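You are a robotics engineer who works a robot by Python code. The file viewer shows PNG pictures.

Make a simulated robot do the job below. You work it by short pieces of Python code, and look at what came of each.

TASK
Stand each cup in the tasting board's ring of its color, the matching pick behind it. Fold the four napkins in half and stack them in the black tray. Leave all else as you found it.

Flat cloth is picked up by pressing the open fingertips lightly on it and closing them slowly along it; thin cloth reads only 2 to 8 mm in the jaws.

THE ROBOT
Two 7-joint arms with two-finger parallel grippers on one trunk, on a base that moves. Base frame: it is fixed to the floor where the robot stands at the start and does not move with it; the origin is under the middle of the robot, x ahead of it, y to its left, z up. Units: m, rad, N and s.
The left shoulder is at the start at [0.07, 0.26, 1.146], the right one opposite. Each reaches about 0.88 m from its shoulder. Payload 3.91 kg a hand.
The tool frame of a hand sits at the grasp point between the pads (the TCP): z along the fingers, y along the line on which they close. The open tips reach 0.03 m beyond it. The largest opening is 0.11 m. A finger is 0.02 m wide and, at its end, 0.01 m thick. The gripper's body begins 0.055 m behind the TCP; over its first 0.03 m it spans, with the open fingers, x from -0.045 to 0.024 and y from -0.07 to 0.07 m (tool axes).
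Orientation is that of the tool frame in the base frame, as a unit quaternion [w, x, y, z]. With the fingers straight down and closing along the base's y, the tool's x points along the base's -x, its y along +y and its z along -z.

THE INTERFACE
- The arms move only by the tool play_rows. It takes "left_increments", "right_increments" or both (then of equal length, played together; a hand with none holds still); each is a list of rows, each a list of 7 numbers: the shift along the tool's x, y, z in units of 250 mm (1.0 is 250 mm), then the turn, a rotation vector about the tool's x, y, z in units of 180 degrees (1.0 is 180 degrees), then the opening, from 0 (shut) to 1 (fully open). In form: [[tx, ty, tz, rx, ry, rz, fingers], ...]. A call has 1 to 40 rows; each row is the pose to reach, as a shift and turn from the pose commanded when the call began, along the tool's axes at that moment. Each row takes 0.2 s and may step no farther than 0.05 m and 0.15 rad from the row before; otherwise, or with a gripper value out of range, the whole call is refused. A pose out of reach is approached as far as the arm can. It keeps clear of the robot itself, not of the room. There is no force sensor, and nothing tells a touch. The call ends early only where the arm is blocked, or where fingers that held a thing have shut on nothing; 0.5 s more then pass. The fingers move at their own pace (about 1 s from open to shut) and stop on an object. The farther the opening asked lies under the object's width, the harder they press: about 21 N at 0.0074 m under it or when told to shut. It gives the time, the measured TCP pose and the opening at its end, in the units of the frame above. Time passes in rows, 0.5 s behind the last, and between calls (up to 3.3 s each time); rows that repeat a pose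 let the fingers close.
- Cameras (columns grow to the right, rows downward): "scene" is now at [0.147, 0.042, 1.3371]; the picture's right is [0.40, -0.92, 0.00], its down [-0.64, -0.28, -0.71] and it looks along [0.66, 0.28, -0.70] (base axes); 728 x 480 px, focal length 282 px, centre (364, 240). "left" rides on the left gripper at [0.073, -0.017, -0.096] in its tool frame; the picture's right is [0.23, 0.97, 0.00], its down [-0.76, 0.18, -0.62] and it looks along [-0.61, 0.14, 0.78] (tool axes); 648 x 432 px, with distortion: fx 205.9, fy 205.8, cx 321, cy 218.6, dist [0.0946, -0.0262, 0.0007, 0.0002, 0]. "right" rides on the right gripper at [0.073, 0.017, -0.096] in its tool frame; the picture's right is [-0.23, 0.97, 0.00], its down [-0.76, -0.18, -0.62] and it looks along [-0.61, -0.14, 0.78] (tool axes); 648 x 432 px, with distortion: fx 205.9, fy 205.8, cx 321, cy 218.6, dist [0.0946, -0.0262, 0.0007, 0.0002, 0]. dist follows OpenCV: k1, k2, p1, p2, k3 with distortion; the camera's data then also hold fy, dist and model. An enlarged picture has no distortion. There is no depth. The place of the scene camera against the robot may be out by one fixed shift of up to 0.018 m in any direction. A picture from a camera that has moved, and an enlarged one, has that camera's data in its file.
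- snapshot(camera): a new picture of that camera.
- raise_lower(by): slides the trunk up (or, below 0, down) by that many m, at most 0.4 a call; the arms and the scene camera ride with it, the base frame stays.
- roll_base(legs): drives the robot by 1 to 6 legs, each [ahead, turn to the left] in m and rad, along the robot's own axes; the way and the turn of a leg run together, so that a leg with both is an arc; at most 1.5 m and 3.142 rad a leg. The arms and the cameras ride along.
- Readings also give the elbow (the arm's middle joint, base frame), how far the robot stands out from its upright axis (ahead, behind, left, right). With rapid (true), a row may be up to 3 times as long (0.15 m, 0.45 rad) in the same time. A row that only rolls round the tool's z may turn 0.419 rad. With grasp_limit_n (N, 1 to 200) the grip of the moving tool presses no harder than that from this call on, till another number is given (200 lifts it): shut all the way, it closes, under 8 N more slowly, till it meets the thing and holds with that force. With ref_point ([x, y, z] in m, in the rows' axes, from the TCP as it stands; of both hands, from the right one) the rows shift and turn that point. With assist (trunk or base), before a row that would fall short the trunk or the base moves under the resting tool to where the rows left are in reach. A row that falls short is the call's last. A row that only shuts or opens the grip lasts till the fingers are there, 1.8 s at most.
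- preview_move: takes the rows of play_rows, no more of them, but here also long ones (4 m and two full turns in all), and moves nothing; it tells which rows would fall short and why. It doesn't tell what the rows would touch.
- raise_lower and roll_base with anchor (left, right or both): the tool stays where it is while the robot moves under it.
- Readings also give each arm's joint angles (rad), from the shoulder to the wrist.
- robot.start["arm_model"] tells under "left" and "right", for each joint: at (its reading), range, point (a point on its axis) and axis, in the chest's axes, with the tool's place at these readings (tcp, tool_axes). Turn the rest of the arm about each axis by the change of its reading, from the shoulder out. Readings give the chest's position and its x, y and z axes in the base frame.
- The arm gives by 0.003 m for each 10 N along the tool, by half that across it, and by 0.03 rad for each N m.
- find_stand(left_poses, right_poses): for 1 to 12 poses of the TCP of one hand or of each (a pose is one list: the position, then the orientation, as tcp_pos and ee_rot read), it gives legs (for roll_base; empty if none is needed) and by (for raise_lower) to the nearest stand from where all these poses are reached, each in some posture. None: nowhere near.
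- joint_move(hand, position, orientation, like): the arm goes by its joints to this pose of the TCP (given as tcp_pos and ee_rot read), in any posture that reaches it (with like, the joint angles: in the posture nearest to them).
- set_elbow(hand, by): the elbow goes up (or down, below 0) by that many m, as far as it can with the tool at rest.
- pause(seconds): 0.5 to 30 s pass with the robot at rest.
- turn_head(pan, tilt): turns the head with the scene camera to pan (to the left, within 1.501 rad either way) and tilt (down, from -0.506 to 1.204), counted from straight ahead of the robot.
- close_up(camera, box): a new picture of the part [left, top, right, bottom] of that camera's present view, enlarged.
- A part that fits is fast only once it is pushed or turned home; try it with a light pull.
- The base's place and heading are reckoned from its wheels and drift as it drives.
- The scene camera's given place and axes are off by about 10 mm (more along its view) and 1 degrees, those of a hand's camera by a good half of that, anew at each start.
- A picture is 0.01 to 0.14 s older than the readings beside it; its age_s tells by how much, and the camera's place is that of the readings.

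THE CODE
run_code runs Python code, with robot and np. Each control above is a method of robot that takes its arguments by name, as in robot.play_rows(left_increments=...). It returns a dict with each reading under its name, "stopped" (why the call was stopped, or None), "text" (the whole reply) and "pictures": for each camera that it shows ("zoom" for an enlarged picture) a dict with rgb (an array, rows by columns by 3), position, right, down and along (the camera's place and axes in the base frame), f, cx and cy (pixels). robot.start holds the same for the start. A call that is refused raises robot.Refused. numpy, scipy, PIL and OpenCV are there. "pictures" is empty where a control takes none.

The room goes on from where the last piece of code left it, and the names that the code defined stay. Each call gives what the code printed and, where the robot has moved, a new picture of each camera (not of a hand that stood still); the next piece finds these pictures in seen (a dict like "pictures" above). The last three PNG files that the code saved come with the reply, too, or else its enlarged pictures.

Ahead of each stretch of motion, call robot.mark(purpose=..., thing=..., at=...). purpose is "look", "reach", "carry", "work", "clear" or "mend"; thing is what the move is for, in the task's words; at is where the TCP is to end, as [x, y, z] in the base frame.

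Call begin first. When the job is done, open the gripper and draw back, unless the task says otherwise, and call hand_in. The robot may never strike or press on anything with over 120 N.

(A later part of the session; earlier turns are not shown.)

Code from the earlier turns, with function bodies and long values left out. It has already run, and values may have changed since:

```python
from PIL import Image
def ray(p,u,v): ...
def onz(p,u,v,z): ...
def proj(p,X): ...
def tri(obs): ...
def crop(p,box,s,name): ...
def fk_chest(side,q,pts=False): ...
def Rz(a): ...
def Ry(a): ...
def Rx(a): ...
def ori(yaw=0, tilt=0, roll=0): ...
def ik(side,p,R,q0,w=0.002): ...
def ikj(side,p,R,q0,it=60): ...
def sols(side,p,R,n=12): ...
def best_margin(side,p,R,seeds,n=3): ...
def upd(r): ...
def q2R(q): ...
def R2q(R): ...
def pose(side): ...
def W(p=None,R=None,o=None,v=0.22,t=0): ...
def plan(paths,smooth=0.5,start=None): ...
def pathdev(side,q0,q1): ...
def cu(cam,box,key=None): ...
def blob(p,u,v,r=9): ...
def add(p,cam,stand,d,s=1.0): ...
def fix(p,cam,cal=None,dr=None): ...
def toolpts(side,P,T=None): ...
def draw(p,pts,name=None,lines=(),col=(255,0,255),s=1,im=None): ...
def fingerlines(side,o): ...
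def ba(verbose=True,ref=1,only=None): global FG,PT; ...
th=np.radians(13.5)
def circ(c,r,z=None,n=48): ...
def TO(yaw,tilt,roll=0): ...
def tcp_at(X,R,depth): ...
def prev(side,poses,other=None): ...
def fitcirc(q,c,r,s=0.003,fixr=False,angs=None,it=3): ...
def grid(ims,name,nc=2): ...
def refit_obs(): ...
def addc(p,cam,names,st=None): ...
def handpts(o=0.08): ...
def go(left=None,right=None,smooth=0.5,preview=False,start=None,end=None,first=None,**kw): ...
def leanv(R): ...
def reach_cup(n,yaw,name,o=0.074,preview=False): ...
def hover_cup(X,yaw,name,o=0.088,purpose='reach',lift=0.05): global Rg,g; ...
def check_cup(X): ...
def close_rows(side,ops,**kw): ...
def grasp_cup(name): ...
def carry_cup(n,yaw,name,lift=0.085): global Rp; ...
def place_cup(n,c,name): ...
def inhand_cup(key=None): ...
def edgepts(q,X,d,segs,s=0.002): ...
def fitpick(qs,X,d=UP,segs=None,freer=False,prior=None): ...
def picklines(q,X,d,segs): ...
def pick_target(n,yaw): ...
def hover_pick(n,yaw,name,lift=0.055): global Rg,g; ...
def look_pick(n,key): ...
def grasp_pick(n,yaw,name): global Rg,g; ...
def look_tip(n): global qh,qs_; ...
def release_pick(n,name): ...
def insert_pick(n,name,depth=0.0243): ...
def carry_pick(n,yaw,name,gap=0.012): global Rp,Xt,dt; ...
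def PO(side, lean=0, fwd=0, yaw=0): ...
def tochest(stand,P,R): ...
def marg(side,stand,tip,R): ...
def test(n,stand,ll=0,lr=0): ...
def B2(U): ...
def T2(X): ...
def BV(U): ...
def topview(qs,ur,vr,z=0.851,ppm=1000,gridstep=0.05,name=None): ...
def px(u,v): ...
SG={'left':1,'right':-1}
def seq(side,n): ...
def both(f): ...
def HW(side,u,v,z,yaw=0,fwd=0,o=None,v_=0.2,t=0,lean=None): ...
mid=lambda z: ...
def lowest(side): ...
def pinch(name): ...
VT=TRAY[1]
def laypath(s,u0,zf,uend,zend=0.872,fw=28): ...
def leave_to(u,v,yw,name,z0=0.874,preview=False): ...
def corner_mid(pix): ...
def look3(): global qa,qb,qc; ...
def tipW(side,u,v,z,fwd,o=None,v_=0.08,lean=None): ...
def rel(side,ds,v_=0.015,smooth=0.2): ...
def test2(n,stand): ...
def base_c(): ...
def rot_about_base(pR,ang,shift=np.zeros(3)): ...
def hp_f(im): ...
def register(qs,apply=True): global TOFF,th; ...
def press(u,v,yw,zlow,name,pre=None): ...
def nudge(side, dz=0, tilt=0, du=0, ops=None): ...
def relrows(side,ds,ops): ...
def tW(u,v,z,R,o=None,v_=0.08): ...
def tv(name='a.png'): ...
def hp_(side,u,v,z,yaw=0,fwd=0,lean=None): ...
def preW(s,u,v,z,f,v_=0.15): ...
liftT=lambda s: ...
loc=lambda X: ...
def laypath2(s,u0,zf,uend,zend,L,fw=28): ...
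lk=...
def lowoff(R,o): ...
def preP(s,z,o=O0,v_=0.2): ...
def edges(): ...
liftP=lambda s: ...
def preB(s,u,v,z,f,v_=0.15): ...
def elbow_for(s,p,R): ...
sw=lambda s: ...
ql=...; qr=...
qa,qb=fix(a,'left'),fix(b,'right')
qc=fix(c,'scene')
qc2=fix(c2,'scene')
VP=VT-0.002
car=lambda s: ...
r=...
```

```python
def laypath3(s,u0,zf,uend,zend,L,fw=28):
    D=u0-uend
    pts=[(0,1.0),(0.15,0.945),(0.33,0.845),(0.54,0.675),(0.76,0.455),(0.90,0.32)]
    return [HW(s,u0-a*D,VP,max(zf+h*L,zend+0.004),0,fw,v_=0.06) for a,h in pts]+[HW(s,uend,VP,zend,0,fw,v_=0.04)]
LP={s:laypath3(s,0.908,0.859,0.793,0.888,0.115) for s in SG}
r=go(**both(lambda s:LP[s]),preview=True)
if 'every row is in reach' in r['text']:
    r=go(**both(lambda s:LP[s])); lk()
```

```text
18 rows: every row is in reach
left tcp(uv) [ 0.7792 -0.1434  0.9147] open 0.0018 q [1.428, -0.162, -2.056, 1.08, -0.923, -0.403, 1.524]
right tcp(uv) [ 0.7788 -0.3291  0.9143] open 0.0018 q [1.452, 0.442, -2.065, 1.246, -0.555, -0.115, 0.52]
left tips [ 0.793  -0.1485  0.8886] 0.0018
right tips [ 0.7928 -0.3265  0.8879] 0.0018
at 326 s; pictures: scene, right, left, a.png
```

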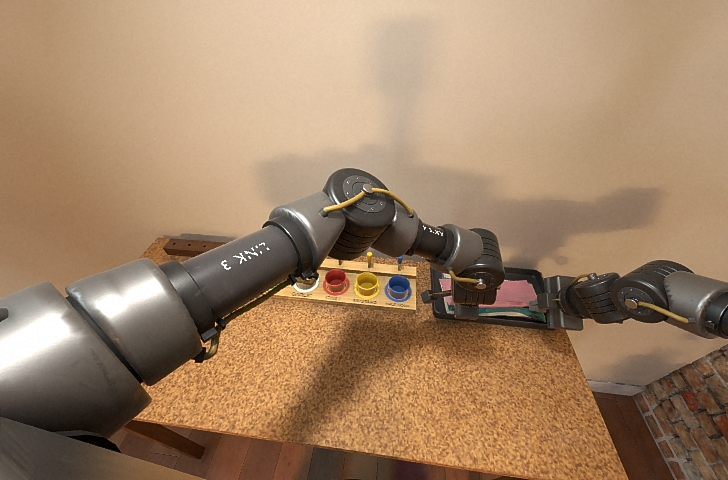

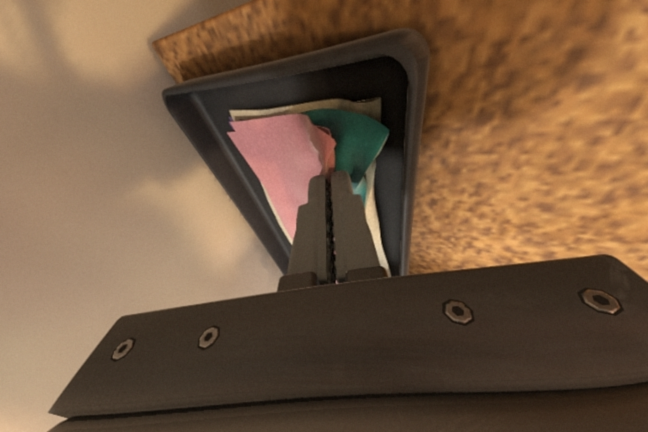

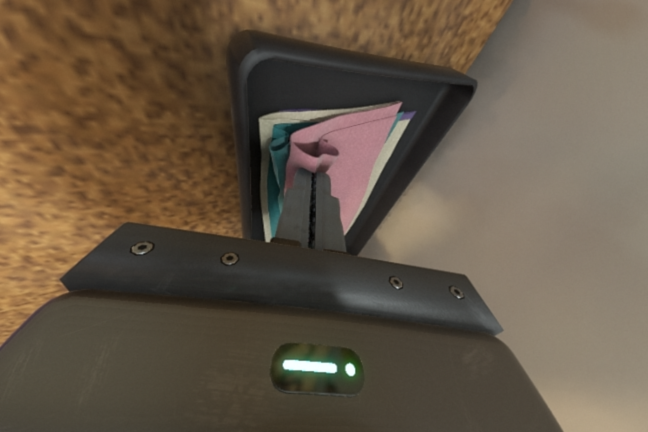

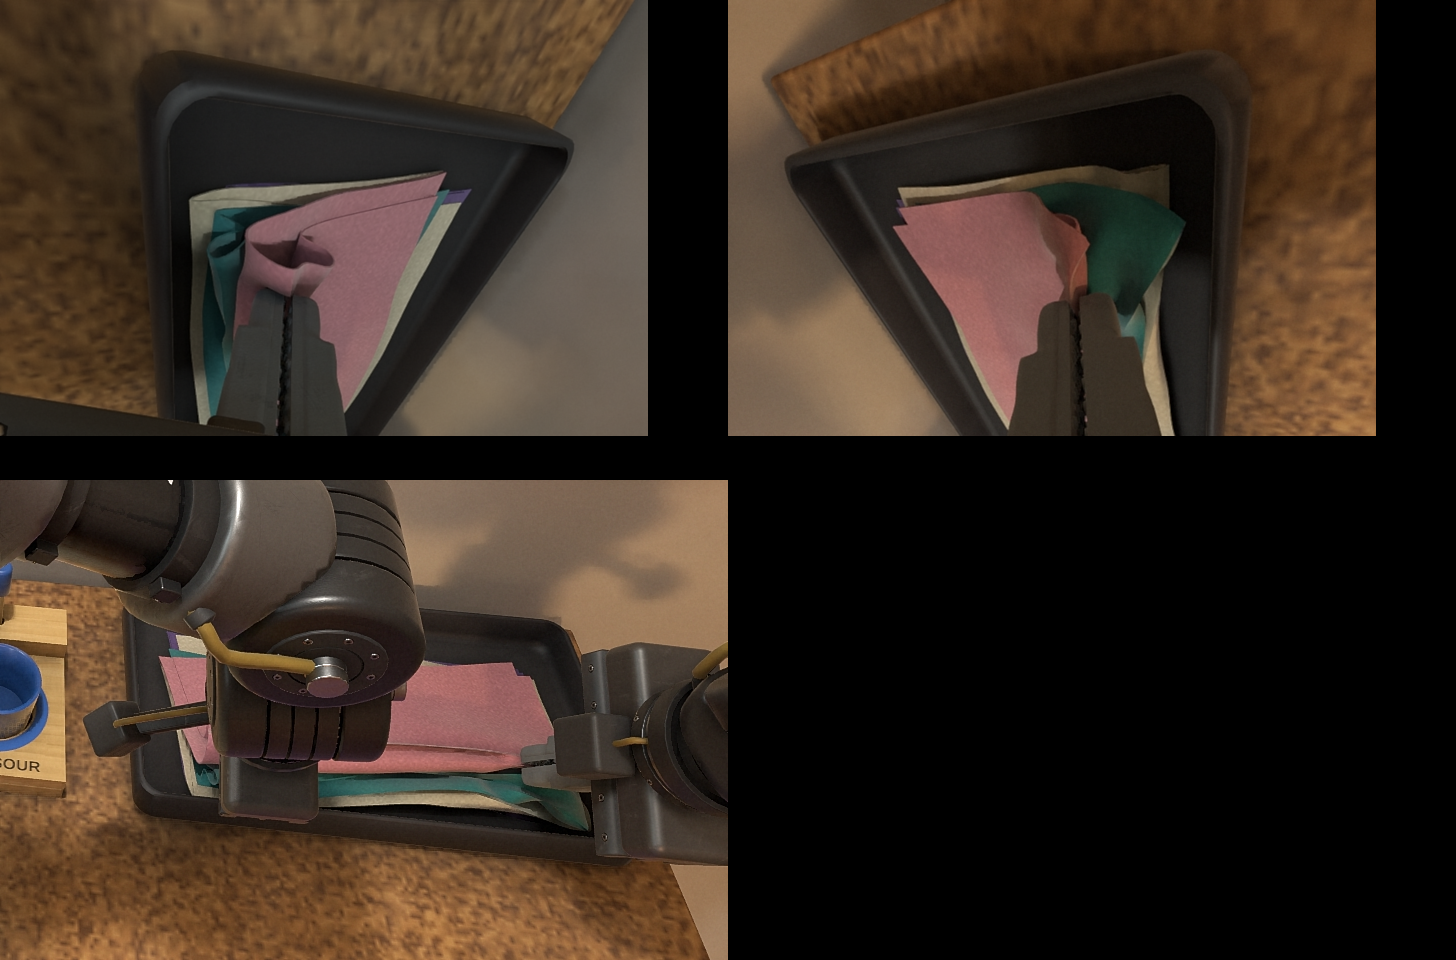

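```python
fin={'left':tipW('left',0.63,-0.02,0.99,12,o=0.09,v_=0.2),'right':tipW('right',0.63,-0.39,0.99,12,o=0.09,v_=0.2)}
ret=lambda s:[HW(s,0.778,VP,0.903,0,28,v_=0.04),HW(s,0.745,VP,0.945,0,25,v_=0.11),fin[s]]
r=go(**both(ret),smooth=0.6,preview=True)
if 'every row is in reach' in r['text']:
    robot.mark(purpose='clear',thing='pink napkin',at=fin['left']['p'].tolist())
    close_rows(['left','right'],[0.015])
    r=go(**both(ret),smooth=0.6)
    c=cu('scene',[420,245,570,344]); qc=fix(c,'scene'); Image.fromarray(c['rgb']).save('a.png')
```

```text
13 rows: every row is in reach
left open 0.0148
right open 0.0148
left tcp(uv) [ 0.6228 -0.0139  1.0179] open 0.09 q [1.663, 0.138, -1.899, 2.07, -1.227, -0.347, 2.183]
right tcp(uv) [ 0.6244 -0.3924  1.0191] open 0.09 q [1.777, 0.768, -2.115, 1.754, -0.937, 0.014, 0.658]
at 330 s; pictures: scene, right, left, a.png
```

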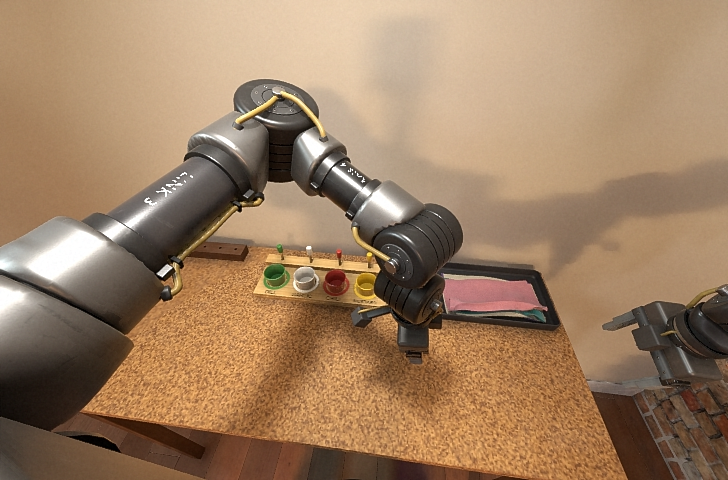

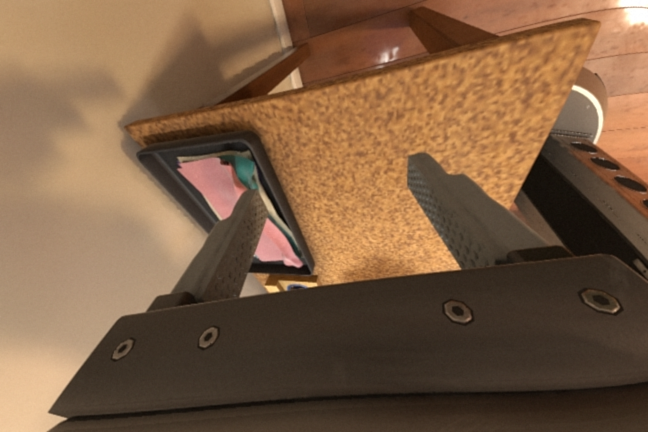

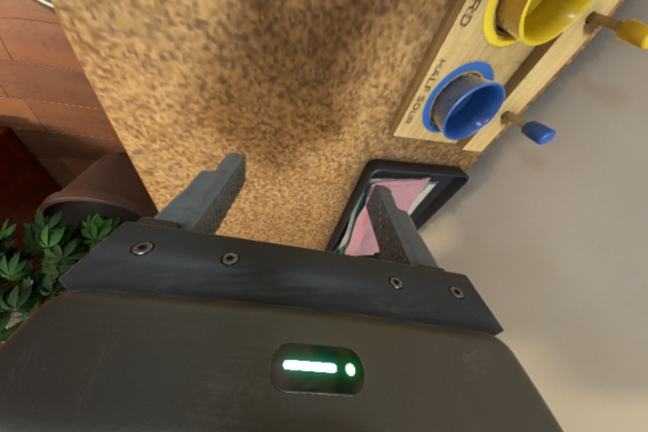

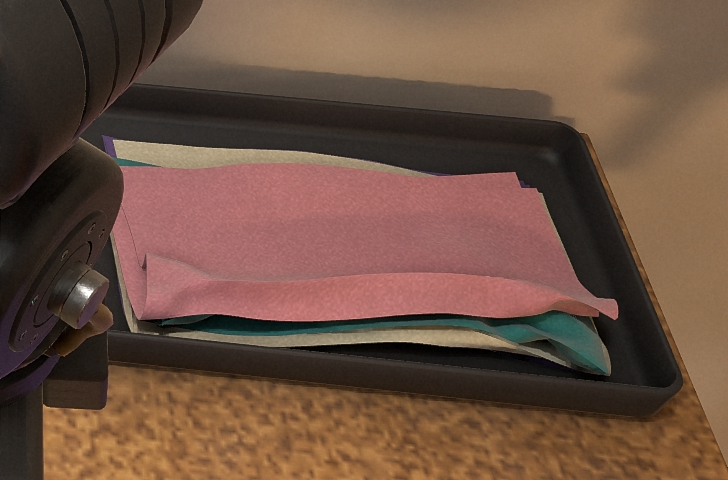

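```python
a=cu('left',[325,150,475,262]);b=cu('right',[165,130,295,217]);b2=cu('right',[220,200,330,285]); d=cu('scene',[245,235,425,320]); qa,qb=fix(a,'left'),fix(b,'right')
grid([a['rgb'],b['rgb'],b2['rgb'],d['rgb']],'a.png')
topview([qc],(0.74,0.94),(-0.41,-0.08),z=0.864,ppm=2600,gridstep=0.02,name='b.png');
```

```text
at 330 s; pictures: a.png, b.png
```

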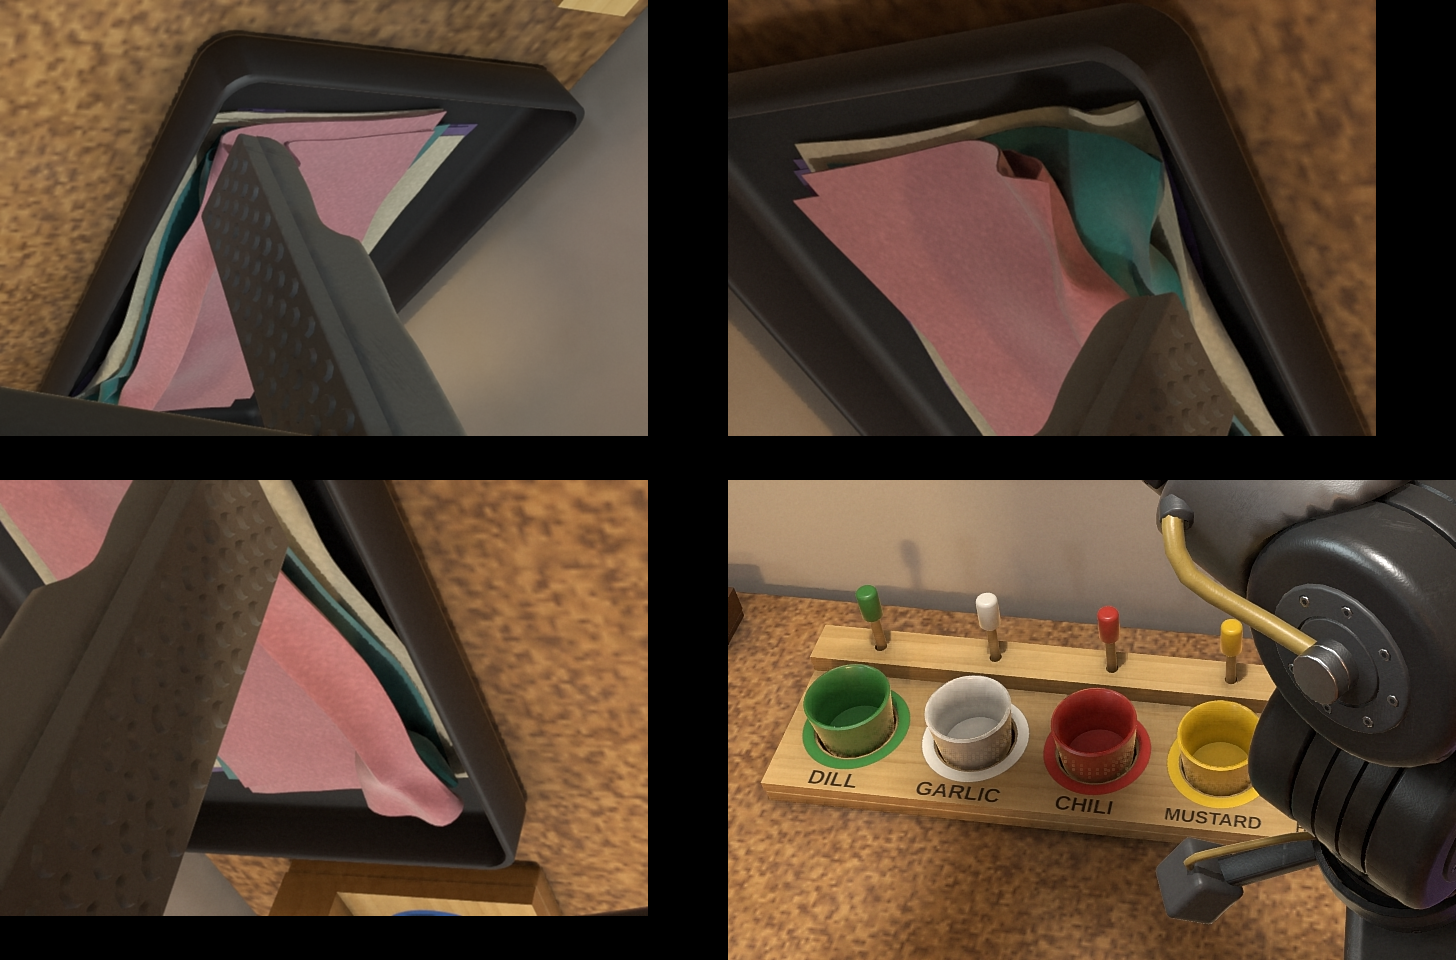

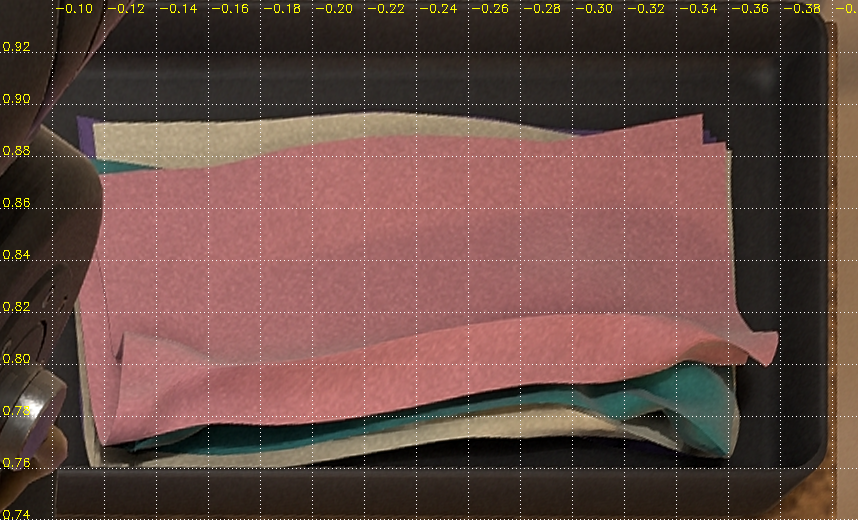

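```python
qb2=fix(b2,'right')
c1=cu('scene',[505,275,565,325]); qc1=fix(c1,'scene'); c0=cu('scene',[435,275,495,320]); qc0=fix(c0,'scene')
b3=cu('right',[205,145,265,195]); qb3=fix(b3,'right'); b4=cu('right',[262,235,322,280]); qb4=fix(b4,'right')
grid([c1['rgb'],b3['rgb'],c0['rgb'],b4['rgb']],'a.png')
for nm,o in dict(BR=[(qc,514,172),(qb,793-728,200)],TR=[(qc,537,188),(qb,802-728,174)]).items():
    X,d_=tri(o); print(nm,T2(X).round(4),np.round(d_,4))
print('left corners',T2(onz(qa,446,111,0.860)).round(4),T2(onz(qa,432,131,0.861)).round(4))
```

```text
BR [ 0.8987 -0.3514  0.8609] [0.0001 0.0001]
TR [ 0.8862 -0.3601  0.8627] [0.0002 0.0002]
left corners [ 0.8769 -0.1027  0.86  ] [ 0.8767 -0.1136  0.861 ]
at 330 s; pictures: a.png
```

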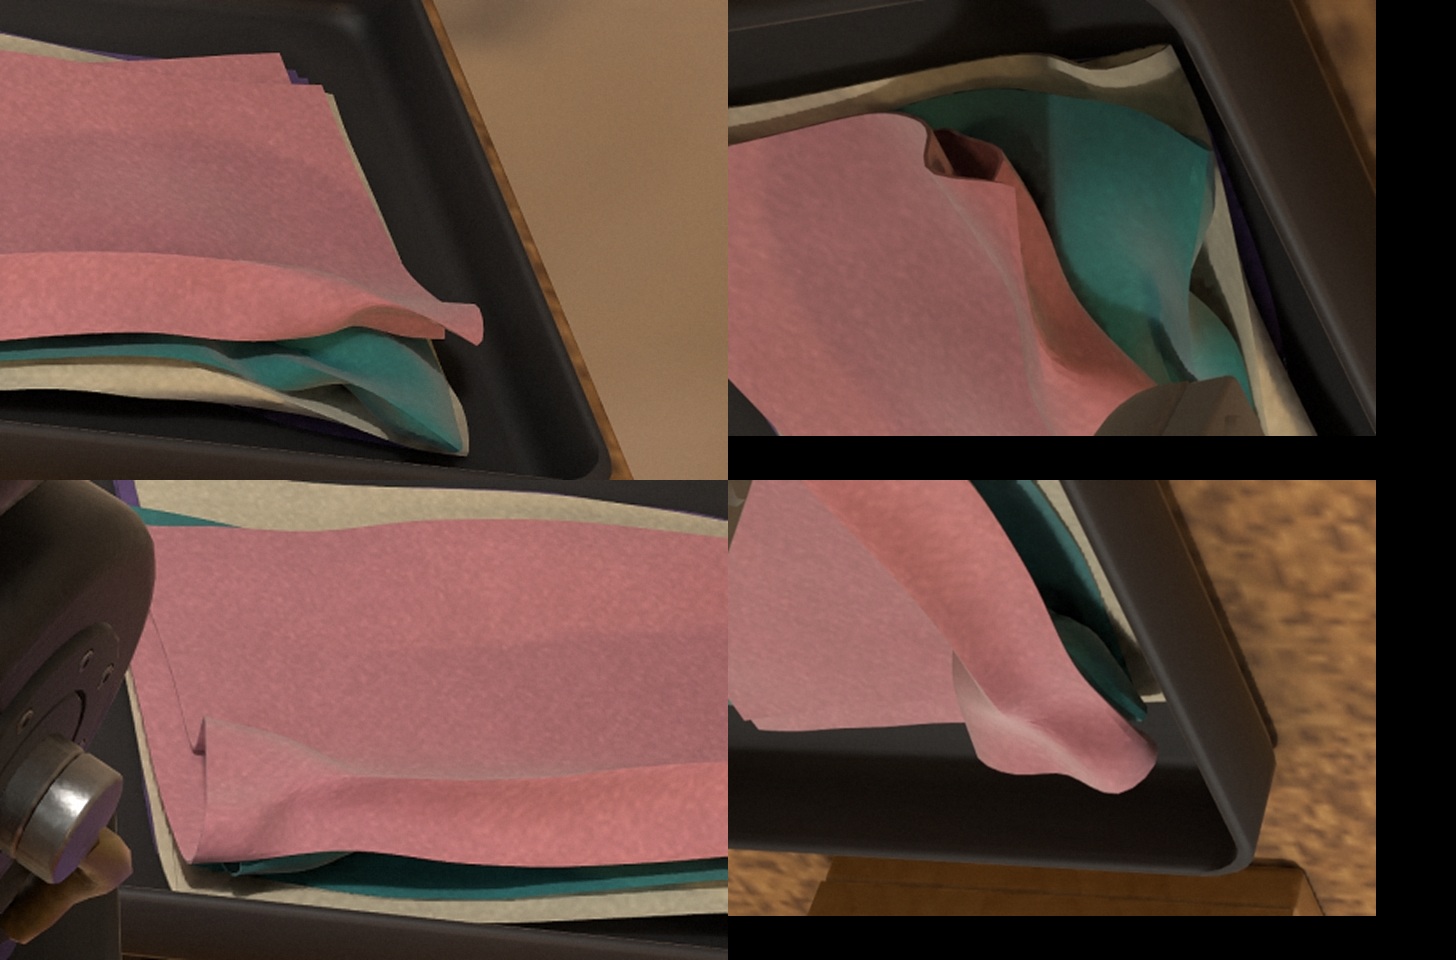

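```python
for nm,o in dict(Rtip=[(qc1,479,345),(qb3,287,185)],Rtop=[(qc1,479,306),(qb3,204,175)],Lcrest=[(qc0,205,238),(qb4,250,277)],Lfold=[(qc0,197,365),(qb4,420,300)]).items():
    X,d_=tri(o); print(nm,T2(X).round(4),np.round(d_,4))
ct=cu('scene',[420,245,570,344]); q=fix(ct,'scene')
rim=[B2([u_,v_,0.877]) for u_,v_ in ((0.753,-0.081),(0.929,-0.081),(0.929,-0.39),(0.753,-0.39),(0.753,-0.081))]
draw(q,[],name='a.png',lines=[rim]);
```

```text
Rtip [ 0.7831 -0.3601  0.8868] [0.0001 0.0001]
Rtop [ 0.795  -0.3637  0.8875] [0. 0.]
Lcrest [ 0.8019 -0.1238  0.8786] [0.0004 0.0004]
Lfold [ 0.7641 -0.1181  0.8792] [0.0001 0.0001]
at 330 s; pictures: a.png
```

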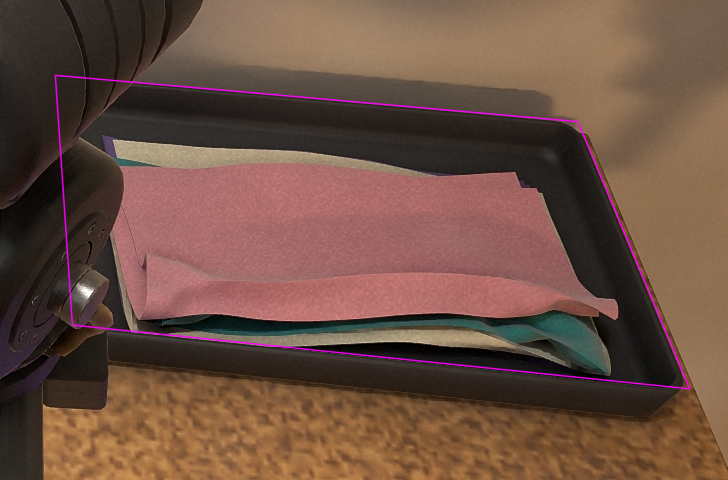

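Request:
hand_in()

```text
Handed in.
```

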